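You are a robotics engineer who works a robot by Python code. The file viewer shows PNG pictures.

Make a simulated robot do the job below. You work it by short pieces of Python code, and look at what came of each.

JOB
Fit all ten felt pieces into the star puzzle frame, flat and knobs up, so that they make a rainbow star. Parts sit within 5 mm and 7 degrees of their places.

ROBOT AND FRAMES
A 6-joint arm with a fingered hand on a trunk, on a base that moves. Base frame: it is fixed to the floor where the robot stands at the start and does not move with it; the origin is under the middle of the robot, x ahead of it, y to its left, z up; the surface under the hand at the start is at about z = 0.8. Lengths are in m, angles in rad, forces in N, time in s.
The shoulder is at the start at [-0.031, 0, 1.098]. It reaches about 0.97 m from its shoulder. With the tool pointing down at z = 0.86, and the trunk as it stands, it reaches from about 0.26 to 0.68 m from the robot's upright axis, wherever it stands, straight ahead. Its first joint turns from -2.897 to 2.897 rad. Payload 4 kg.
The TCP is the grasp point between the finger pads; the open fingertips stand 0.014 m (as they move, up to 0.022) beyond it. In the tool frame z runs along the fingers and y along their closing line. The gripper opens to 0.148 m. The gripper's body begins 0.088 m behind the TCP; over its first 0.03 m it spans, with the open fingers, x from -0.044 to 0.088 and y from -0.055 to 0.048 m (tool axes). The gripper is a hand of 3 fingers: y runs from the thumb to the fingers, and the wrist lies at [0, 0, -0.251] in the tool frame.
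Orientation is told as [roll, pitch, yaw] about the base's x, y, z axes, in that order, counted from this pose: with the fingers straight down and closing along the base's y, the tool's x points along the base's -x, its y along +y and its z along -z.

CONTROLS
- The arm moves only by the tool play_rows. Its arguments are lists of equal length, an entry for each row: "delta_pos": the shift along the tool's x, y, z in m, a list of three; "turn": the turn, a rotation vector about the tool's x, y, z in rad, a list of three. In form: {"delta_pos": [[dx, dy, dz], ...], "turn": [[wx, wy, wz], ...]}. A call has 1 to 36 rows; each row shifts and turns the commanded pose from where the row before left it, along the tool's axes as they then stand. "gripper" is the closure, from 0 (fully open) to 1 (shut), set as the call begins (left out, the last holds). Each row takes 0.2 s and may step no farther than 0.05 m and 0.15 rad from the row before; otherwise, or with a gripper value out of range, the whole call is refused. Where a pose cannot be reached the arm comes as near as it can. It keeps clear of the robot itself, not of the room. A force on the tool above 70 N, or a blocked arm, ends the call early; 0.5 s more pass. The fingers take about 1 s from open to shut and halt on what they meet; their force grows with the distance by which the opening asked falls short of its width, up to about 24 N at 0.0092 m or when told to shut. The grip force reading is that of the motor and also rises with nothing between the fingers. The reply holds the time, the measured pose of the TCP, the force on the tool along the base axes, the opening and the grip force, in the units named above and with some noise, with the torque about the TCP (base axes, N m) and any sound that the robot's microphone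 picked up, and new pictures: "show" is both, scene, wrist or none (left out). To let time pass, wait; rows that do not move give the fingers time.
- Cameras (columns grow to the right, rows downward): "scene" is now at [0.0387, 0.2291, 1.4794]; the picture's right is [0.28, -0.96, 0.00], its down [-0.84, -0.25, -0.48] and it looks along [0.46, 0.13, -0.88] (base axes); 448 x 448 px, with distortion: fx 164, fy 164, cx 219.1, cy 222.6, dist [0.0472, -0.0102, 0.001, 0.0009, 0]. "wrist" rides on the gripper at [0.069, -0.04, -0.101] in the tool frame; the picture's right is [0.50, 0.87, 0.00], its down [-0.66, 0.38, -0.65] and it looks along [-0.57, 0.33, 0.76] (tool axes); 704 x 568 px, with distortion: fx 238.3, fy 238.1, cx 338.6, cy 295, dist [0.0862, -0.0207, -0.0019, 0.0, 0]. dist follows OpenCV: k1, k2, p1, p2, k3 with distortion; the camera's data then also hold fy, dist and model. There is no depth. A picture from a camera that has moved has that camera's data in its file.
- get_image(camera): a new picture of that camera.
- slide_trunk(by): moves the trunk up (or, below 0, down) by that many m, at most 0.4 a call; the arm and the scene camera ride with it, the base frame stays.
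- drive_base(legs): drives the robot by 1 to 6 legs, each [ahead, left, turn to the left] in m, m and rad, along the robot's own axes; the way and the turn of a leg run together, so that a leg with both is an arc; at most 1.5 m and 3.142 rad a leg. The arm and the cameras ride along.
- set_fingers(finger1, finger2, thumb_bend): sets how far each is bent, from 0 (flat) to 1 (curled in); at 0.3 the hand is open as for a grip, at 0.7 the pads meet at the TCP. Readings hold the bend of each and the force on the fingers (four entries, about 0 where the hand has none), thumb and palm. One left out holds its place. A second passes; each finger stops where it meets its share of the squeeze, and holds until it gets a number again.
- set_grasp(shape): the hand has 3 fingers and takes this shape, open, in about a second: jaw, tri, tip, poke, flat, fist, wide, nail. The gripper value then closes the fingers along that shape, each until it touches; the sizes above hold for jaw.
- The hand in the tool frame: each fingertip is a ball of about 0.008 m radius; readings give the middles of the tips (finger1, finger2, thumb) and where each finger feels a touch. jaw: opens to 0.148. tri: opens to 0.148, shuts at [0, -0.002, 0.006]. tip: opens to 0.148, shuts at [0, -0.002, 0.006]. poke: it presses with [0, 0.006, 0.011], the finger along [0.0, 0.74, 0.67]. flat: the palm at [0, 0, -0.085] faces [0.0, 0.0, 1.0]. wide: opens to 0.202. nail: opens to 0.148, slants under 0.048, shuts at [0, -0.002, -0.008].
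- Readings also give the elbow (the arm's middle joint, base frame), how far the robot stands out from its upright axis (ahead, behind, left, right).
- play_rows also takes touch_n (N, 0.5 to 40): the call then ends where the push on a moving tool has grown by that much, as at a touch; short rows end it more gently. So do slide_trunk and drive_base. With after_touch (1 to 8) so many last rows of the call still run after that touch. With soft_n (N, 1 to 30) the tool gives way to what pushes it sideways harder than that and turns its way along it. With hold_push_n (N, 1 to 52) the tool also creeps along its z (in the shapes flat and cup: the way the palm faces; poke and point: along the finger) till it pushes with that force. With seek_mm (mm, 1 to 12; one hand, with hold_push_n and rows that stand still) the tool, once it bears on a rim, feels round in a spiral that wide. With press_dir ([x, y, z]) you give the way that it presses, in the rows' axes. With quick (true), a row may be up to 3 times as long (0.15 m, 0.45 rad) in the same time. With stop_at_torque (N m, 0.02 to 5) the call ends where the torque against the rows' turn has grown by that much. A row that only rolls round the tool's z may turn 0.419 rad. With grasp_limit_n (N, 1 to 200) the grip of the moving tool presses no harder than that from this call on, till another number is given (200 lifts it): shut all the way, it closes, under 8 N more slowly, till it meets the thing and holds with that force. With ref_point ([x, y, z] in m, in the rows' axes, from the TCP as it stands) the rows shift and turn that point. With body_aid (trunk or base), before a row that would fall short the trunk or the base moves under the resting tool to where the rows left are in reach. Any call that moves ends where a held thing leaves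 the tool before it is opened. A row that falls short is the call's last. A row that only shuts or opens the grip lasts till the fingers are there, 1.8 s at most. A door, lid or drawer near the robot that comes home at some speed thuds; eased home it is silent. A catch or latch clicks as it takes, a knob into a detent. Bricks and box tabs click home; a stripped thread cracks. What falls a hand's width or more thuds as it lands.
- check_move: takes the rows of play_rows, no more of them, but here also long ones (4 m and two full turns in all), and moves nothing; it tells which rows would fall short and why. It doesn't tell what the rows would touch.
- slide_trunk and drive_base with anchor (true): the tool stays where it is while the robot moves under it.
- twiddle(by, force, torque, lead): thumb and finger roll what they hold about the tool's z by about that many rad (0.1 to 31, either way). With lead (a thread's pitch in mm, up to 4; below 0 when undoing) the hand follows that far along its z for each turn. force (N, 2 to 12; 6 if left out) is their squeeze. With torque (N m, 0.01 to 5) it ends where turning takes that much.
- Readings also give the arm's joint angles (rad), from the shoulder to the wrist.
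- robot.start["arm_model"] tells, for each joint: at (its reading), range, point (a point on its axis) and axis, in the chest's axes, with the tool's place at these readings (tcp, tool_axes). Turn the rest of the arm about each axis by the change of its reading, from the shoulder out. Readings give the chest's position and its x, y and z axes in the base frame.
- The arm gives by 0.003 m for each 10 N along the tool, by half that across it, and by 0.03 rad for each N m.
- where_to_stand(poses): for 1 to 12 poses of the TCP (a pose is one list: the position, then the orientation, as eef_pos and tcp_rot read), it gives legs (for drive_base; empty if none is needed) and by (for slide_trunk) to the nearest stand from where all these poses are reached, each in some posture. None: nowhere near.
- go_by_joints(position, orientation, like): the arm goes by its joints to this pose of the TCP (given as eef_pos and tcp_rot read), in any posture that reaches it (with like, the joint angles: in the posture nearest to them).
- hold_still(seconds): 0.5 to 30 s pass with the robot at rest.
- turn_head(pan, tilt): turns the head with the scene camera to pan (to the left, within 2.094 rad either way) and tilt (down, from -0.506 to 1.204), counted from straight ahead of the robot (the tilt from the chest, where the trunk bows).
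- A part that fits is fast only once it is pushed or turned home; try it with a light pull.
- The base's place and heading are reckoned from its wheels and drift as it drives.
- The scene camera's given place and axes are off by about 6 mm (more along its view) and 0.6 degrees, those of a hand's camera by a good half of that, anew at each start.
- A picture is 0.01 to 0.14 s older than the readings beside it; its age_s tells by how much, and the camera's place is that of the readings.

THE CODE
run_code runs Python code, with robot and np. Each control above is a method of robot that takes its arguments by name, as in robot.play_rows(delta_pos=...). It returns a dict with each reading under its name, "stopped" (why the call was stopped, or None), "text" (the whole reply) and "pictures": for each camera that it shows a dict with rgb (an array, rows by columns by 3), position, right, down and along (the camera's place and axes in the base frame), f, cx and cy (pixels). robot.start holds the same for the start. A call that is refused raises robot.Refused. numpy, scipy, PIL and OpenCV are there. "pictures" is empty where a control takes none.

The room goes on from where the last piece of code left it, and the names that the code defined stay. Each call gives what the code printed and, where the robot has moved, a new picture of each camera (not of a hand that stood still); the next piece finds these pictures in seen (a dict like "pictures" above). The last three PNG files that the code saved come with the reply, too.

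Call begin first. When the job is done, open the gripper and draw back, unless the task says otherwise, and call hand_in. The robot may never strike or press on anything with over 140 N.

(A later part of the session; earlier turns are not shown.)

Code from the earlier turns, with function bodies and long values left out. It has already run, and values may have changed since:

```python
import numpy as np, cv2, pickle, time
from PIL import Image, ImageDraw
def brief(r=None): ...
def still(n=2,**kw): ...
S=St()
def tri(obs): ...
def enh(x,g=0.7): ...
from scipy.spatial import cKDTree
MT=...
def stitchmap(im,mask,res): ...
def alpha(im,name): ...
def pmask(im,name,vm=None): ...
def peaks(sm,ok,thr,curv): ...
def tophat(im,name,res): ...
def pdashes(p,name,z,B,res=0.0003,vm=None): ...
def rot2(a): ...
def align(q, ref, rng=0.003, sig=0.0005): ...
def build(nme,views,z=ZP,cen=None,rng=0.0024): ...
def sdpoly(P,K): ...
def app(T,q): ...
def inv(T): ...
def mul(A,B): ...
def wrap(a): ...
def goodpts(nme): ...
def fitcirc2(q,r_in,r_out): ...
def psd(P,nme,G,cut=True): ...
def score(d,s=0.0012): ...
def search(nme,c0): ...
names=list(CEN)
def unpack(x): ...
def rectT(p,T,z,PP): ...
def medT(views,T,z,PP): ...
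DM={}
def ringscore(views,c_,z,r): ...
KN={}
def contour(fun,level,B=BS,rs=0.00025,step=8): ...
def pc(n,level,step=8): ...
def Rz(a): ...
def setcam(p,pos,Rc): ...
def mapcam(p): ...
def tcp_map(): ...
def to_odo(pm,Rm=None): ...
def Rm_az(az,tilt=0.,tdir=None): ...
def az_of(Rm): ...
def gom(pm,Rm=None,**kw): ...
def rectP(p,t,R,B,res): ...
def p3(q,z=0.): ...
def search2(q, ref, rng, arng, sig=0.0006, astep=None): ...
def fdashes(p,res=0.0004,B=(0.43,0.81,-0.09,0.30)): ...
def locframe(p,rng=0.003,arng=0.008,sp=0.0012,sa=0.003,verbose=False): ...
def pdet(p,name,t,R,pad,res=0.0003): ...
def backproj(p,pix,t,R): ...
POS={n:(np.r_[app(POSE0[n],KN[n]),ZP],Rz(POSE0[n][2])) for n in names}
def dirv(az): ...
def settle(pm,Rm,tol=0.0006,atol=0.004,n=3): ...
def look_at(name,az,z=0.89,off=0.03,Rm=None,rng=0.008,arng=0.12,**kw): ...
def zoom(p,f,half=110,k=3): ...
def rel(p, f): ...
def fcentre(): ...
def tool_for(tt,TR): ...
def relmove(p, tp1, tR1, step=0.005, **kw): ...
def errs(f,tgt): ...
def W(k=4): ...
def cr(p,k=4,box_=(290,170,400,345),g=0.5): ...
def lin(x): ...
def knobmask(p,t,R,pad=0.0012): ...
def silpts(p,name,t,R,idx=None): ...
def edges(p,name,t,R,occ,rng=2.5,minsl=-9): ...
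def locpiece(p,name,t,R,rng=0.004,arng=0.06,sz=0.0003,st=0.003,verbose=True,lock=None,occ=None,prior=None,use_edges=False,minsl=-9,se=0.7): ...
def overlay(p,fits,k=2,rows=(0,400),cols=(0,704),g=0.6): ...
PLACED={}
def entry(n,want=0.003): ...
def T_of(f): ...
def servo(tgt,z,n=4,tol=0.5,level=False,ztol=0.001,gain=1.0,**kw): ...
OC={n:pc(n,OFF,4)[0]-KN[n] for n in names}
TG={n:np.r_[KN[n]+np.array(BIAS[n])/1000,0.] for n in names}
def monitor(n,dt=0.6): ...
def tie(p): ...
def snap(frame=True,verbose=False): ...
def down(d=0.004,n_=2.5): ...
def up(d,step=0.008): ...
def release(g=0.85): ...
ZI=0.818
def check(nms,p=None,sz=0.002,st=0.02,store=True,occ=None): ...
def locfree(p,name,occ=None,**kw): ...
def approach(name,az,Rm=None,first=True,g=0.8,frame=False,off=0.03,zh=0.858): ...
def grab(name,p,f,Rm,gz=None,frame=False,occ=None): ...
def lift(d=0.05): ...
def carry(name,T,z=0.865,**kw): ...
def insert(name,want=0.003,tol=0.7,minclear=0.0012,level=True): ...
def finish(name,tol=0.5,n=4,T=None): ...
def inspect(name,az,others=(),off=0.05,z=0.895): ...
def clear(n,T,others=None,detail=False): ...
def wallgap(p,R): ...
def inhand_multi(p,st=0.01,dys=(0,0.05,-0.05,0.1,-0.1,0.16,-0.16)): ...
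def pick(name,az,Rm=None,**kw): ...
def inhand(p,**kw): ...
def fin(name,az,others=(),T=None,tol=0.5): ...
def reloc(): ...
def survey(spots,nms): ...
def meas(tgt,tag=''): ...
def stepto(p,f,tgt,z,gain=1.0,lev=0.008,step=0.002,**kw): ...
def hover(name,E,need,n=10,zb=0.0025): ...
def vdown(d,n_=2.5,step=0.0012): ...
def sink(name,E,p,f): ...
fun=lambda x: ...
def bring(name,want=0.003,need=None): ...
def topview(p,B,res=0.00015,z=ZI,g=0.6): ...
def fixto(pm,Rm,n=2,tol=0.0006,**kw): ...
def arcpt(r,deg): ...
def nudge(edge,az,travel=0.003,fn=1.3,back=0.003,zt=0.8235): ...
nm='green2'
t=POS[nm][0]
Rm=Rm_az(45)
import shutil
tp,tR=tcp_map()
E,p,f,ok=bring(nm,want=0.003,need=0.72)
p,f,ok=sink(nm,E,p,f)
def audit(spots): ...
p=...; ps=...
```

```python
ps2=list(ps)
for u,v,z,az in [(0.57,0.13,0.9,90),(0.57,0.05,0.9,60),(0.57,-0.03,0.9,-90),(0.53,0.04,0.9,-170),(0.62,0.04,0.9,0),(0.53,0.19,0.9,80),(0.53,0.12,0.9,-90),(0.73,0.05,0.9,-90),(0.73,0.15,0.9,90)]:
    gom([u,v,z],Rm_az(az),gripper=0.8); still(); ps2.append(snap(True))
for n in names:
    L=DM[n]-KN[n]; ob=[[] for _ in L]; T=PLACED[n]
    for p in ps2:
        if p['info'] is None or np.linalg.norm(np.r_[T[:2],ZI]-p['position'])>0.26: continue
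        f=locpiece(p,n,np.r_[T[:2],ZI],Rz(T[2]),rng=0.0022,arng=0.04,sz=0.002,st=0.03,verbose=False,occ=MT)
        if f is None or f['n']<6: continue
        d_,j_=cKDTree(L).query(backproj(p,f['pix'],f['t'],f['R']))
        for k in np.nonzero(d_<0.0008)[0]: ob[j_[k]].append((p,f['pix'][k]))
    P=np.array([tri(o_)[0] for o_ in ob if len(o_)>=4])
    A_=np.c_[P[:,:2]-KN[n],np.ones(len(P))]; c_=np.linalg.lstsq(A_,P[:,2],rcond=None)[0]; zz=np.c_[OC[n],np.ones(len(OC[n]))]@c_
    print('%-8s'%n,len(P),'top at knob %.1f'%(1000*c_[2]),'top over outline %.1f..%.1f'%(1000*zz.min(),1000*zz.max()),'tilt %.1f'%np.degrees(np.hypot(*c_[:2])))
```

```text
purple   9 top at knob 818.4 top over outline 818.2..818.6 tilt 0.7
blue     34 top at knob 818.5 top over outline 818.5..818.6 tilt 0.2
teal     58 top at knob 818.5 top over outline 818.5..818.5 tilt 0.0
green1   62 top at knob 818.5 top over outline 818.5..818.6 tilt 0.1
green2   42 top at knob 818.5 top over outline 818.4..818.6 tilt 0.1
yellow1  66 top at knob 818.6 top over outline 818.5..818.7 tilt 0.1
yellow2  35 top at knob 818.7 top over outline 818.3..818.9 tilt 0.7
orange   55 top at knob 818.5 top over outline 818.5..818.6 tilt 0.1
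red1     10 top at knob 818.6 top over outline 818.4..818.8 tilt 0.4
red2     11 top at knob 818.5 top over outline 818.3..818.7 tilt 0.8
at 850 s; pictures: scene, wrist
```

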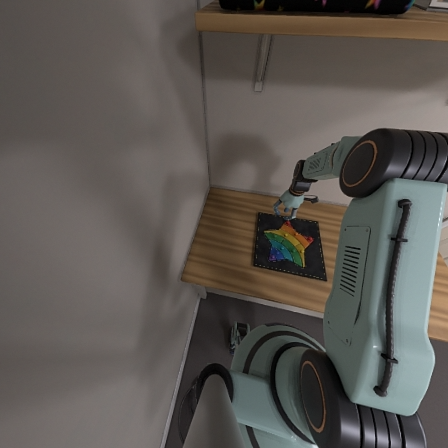

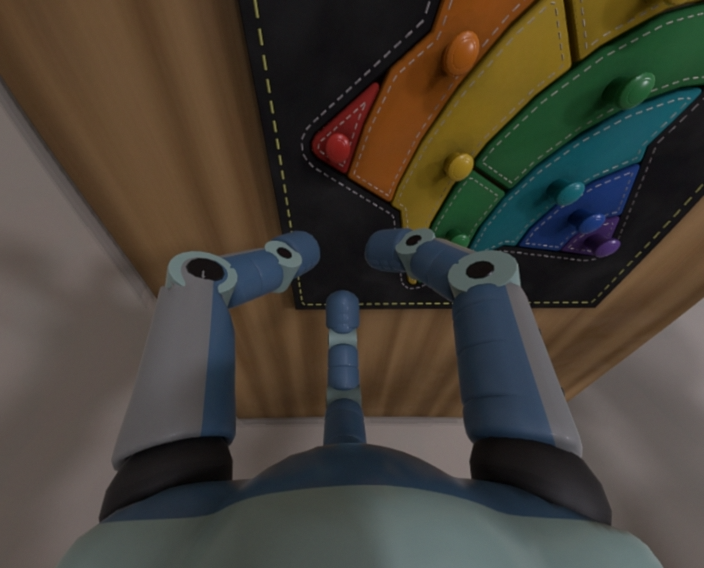

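```python
r=gom([0.62,0.10,1.0],Rm_az(20))
r=gom([0.52,-0.08,1.06],Rm_az(20))
r=still(5,gripper=0.0,grasp_limit_n=200)
try:
    print(r['text'])
except Exception as e:
    print(e, r)
```

```text
time: 857.5
eef_pos: [0.5224, 0.0408, 1.0571]
tcp_rot: [-0.003, 0.0, 0.053]
force: [-0.2, 0.0, -0.8]
mean force: [0.07, -0.15, 0.0]
ft_torque: [0.05, 0.0, 0.0]
grip_width: 0.1469
grasp_force: 0.1
shape: tri
bend: [0.3, 0.3, 0.31]
finger forces: [0.0, 0.0, 0.0, 0.1, 0.0, 0.1]
fingertips: [[0.0715, 0.0409, 0.0062], [-0.0705, 0.0411, 0.0063], [-0.0002, -0.0819, 0.0054]]
joint angles: [0.545, 0.22, 0.0, 2.002, 0.054, 0.848, -1.986]
elbow: [0.2572, 0.1396, 1.5086]
joints allow a turn about the tool's z of: [4.887, -1.047]
trunk travel left (down, up): [-0.309, 0.008]
robot x, y, heading: [0.1259, 0.1707, 0.222]
stands out: [0.447, 0.26, 0.341, 0.308]
chest position: [0.0862, 0.1657, 1.1636]
chest axes: [[0.9734, 0.2134, -0.0837], [-0.2141, 0.9768, 0.0], [0.0818, 0.0179, 0.9965]]
head pan, tilt: [0.201, 0.998]
at 858 s; pictures: scene, wrist
```

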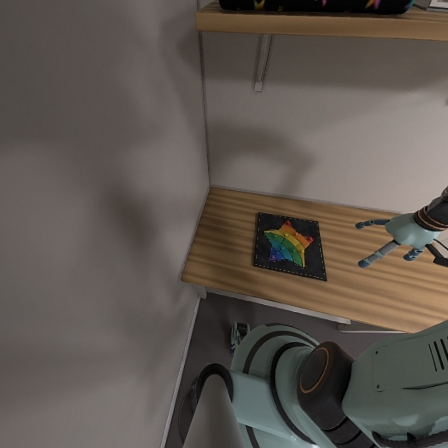

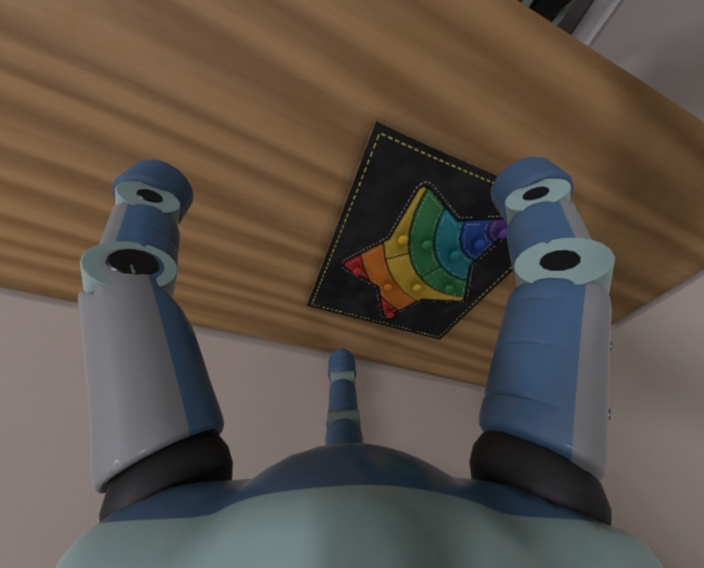

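```python
from PIL import Image
w=seen['wrist']['rgb']; s=seen['scene']['rgb']
a=Image.fromarray(w[160:345,320:535]).resize((860,740),Image.LANCZOS)
b=Image.fromarray(s[200:293,240:340]).resize((796,740),Image.LANCZOS)
im=Image.new('RGB',(1656,740)); im.paste(a,(0,0)); im.paste(b,(860,0)); im.save('final.png')
```

```text
at 858 s; pictures: final.png
```

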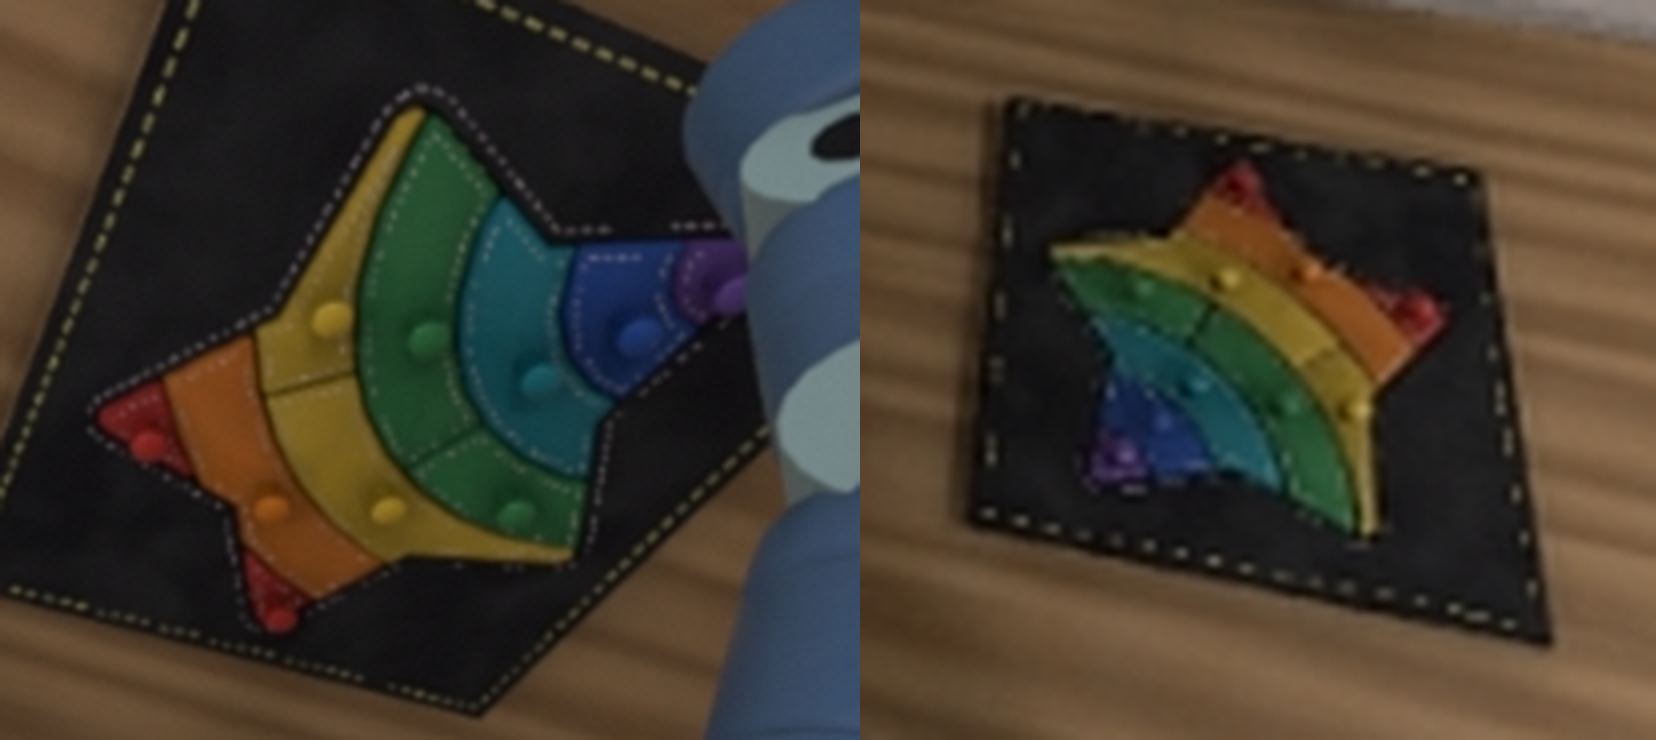

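Request:
hand_in()

```text
Handed in.
```

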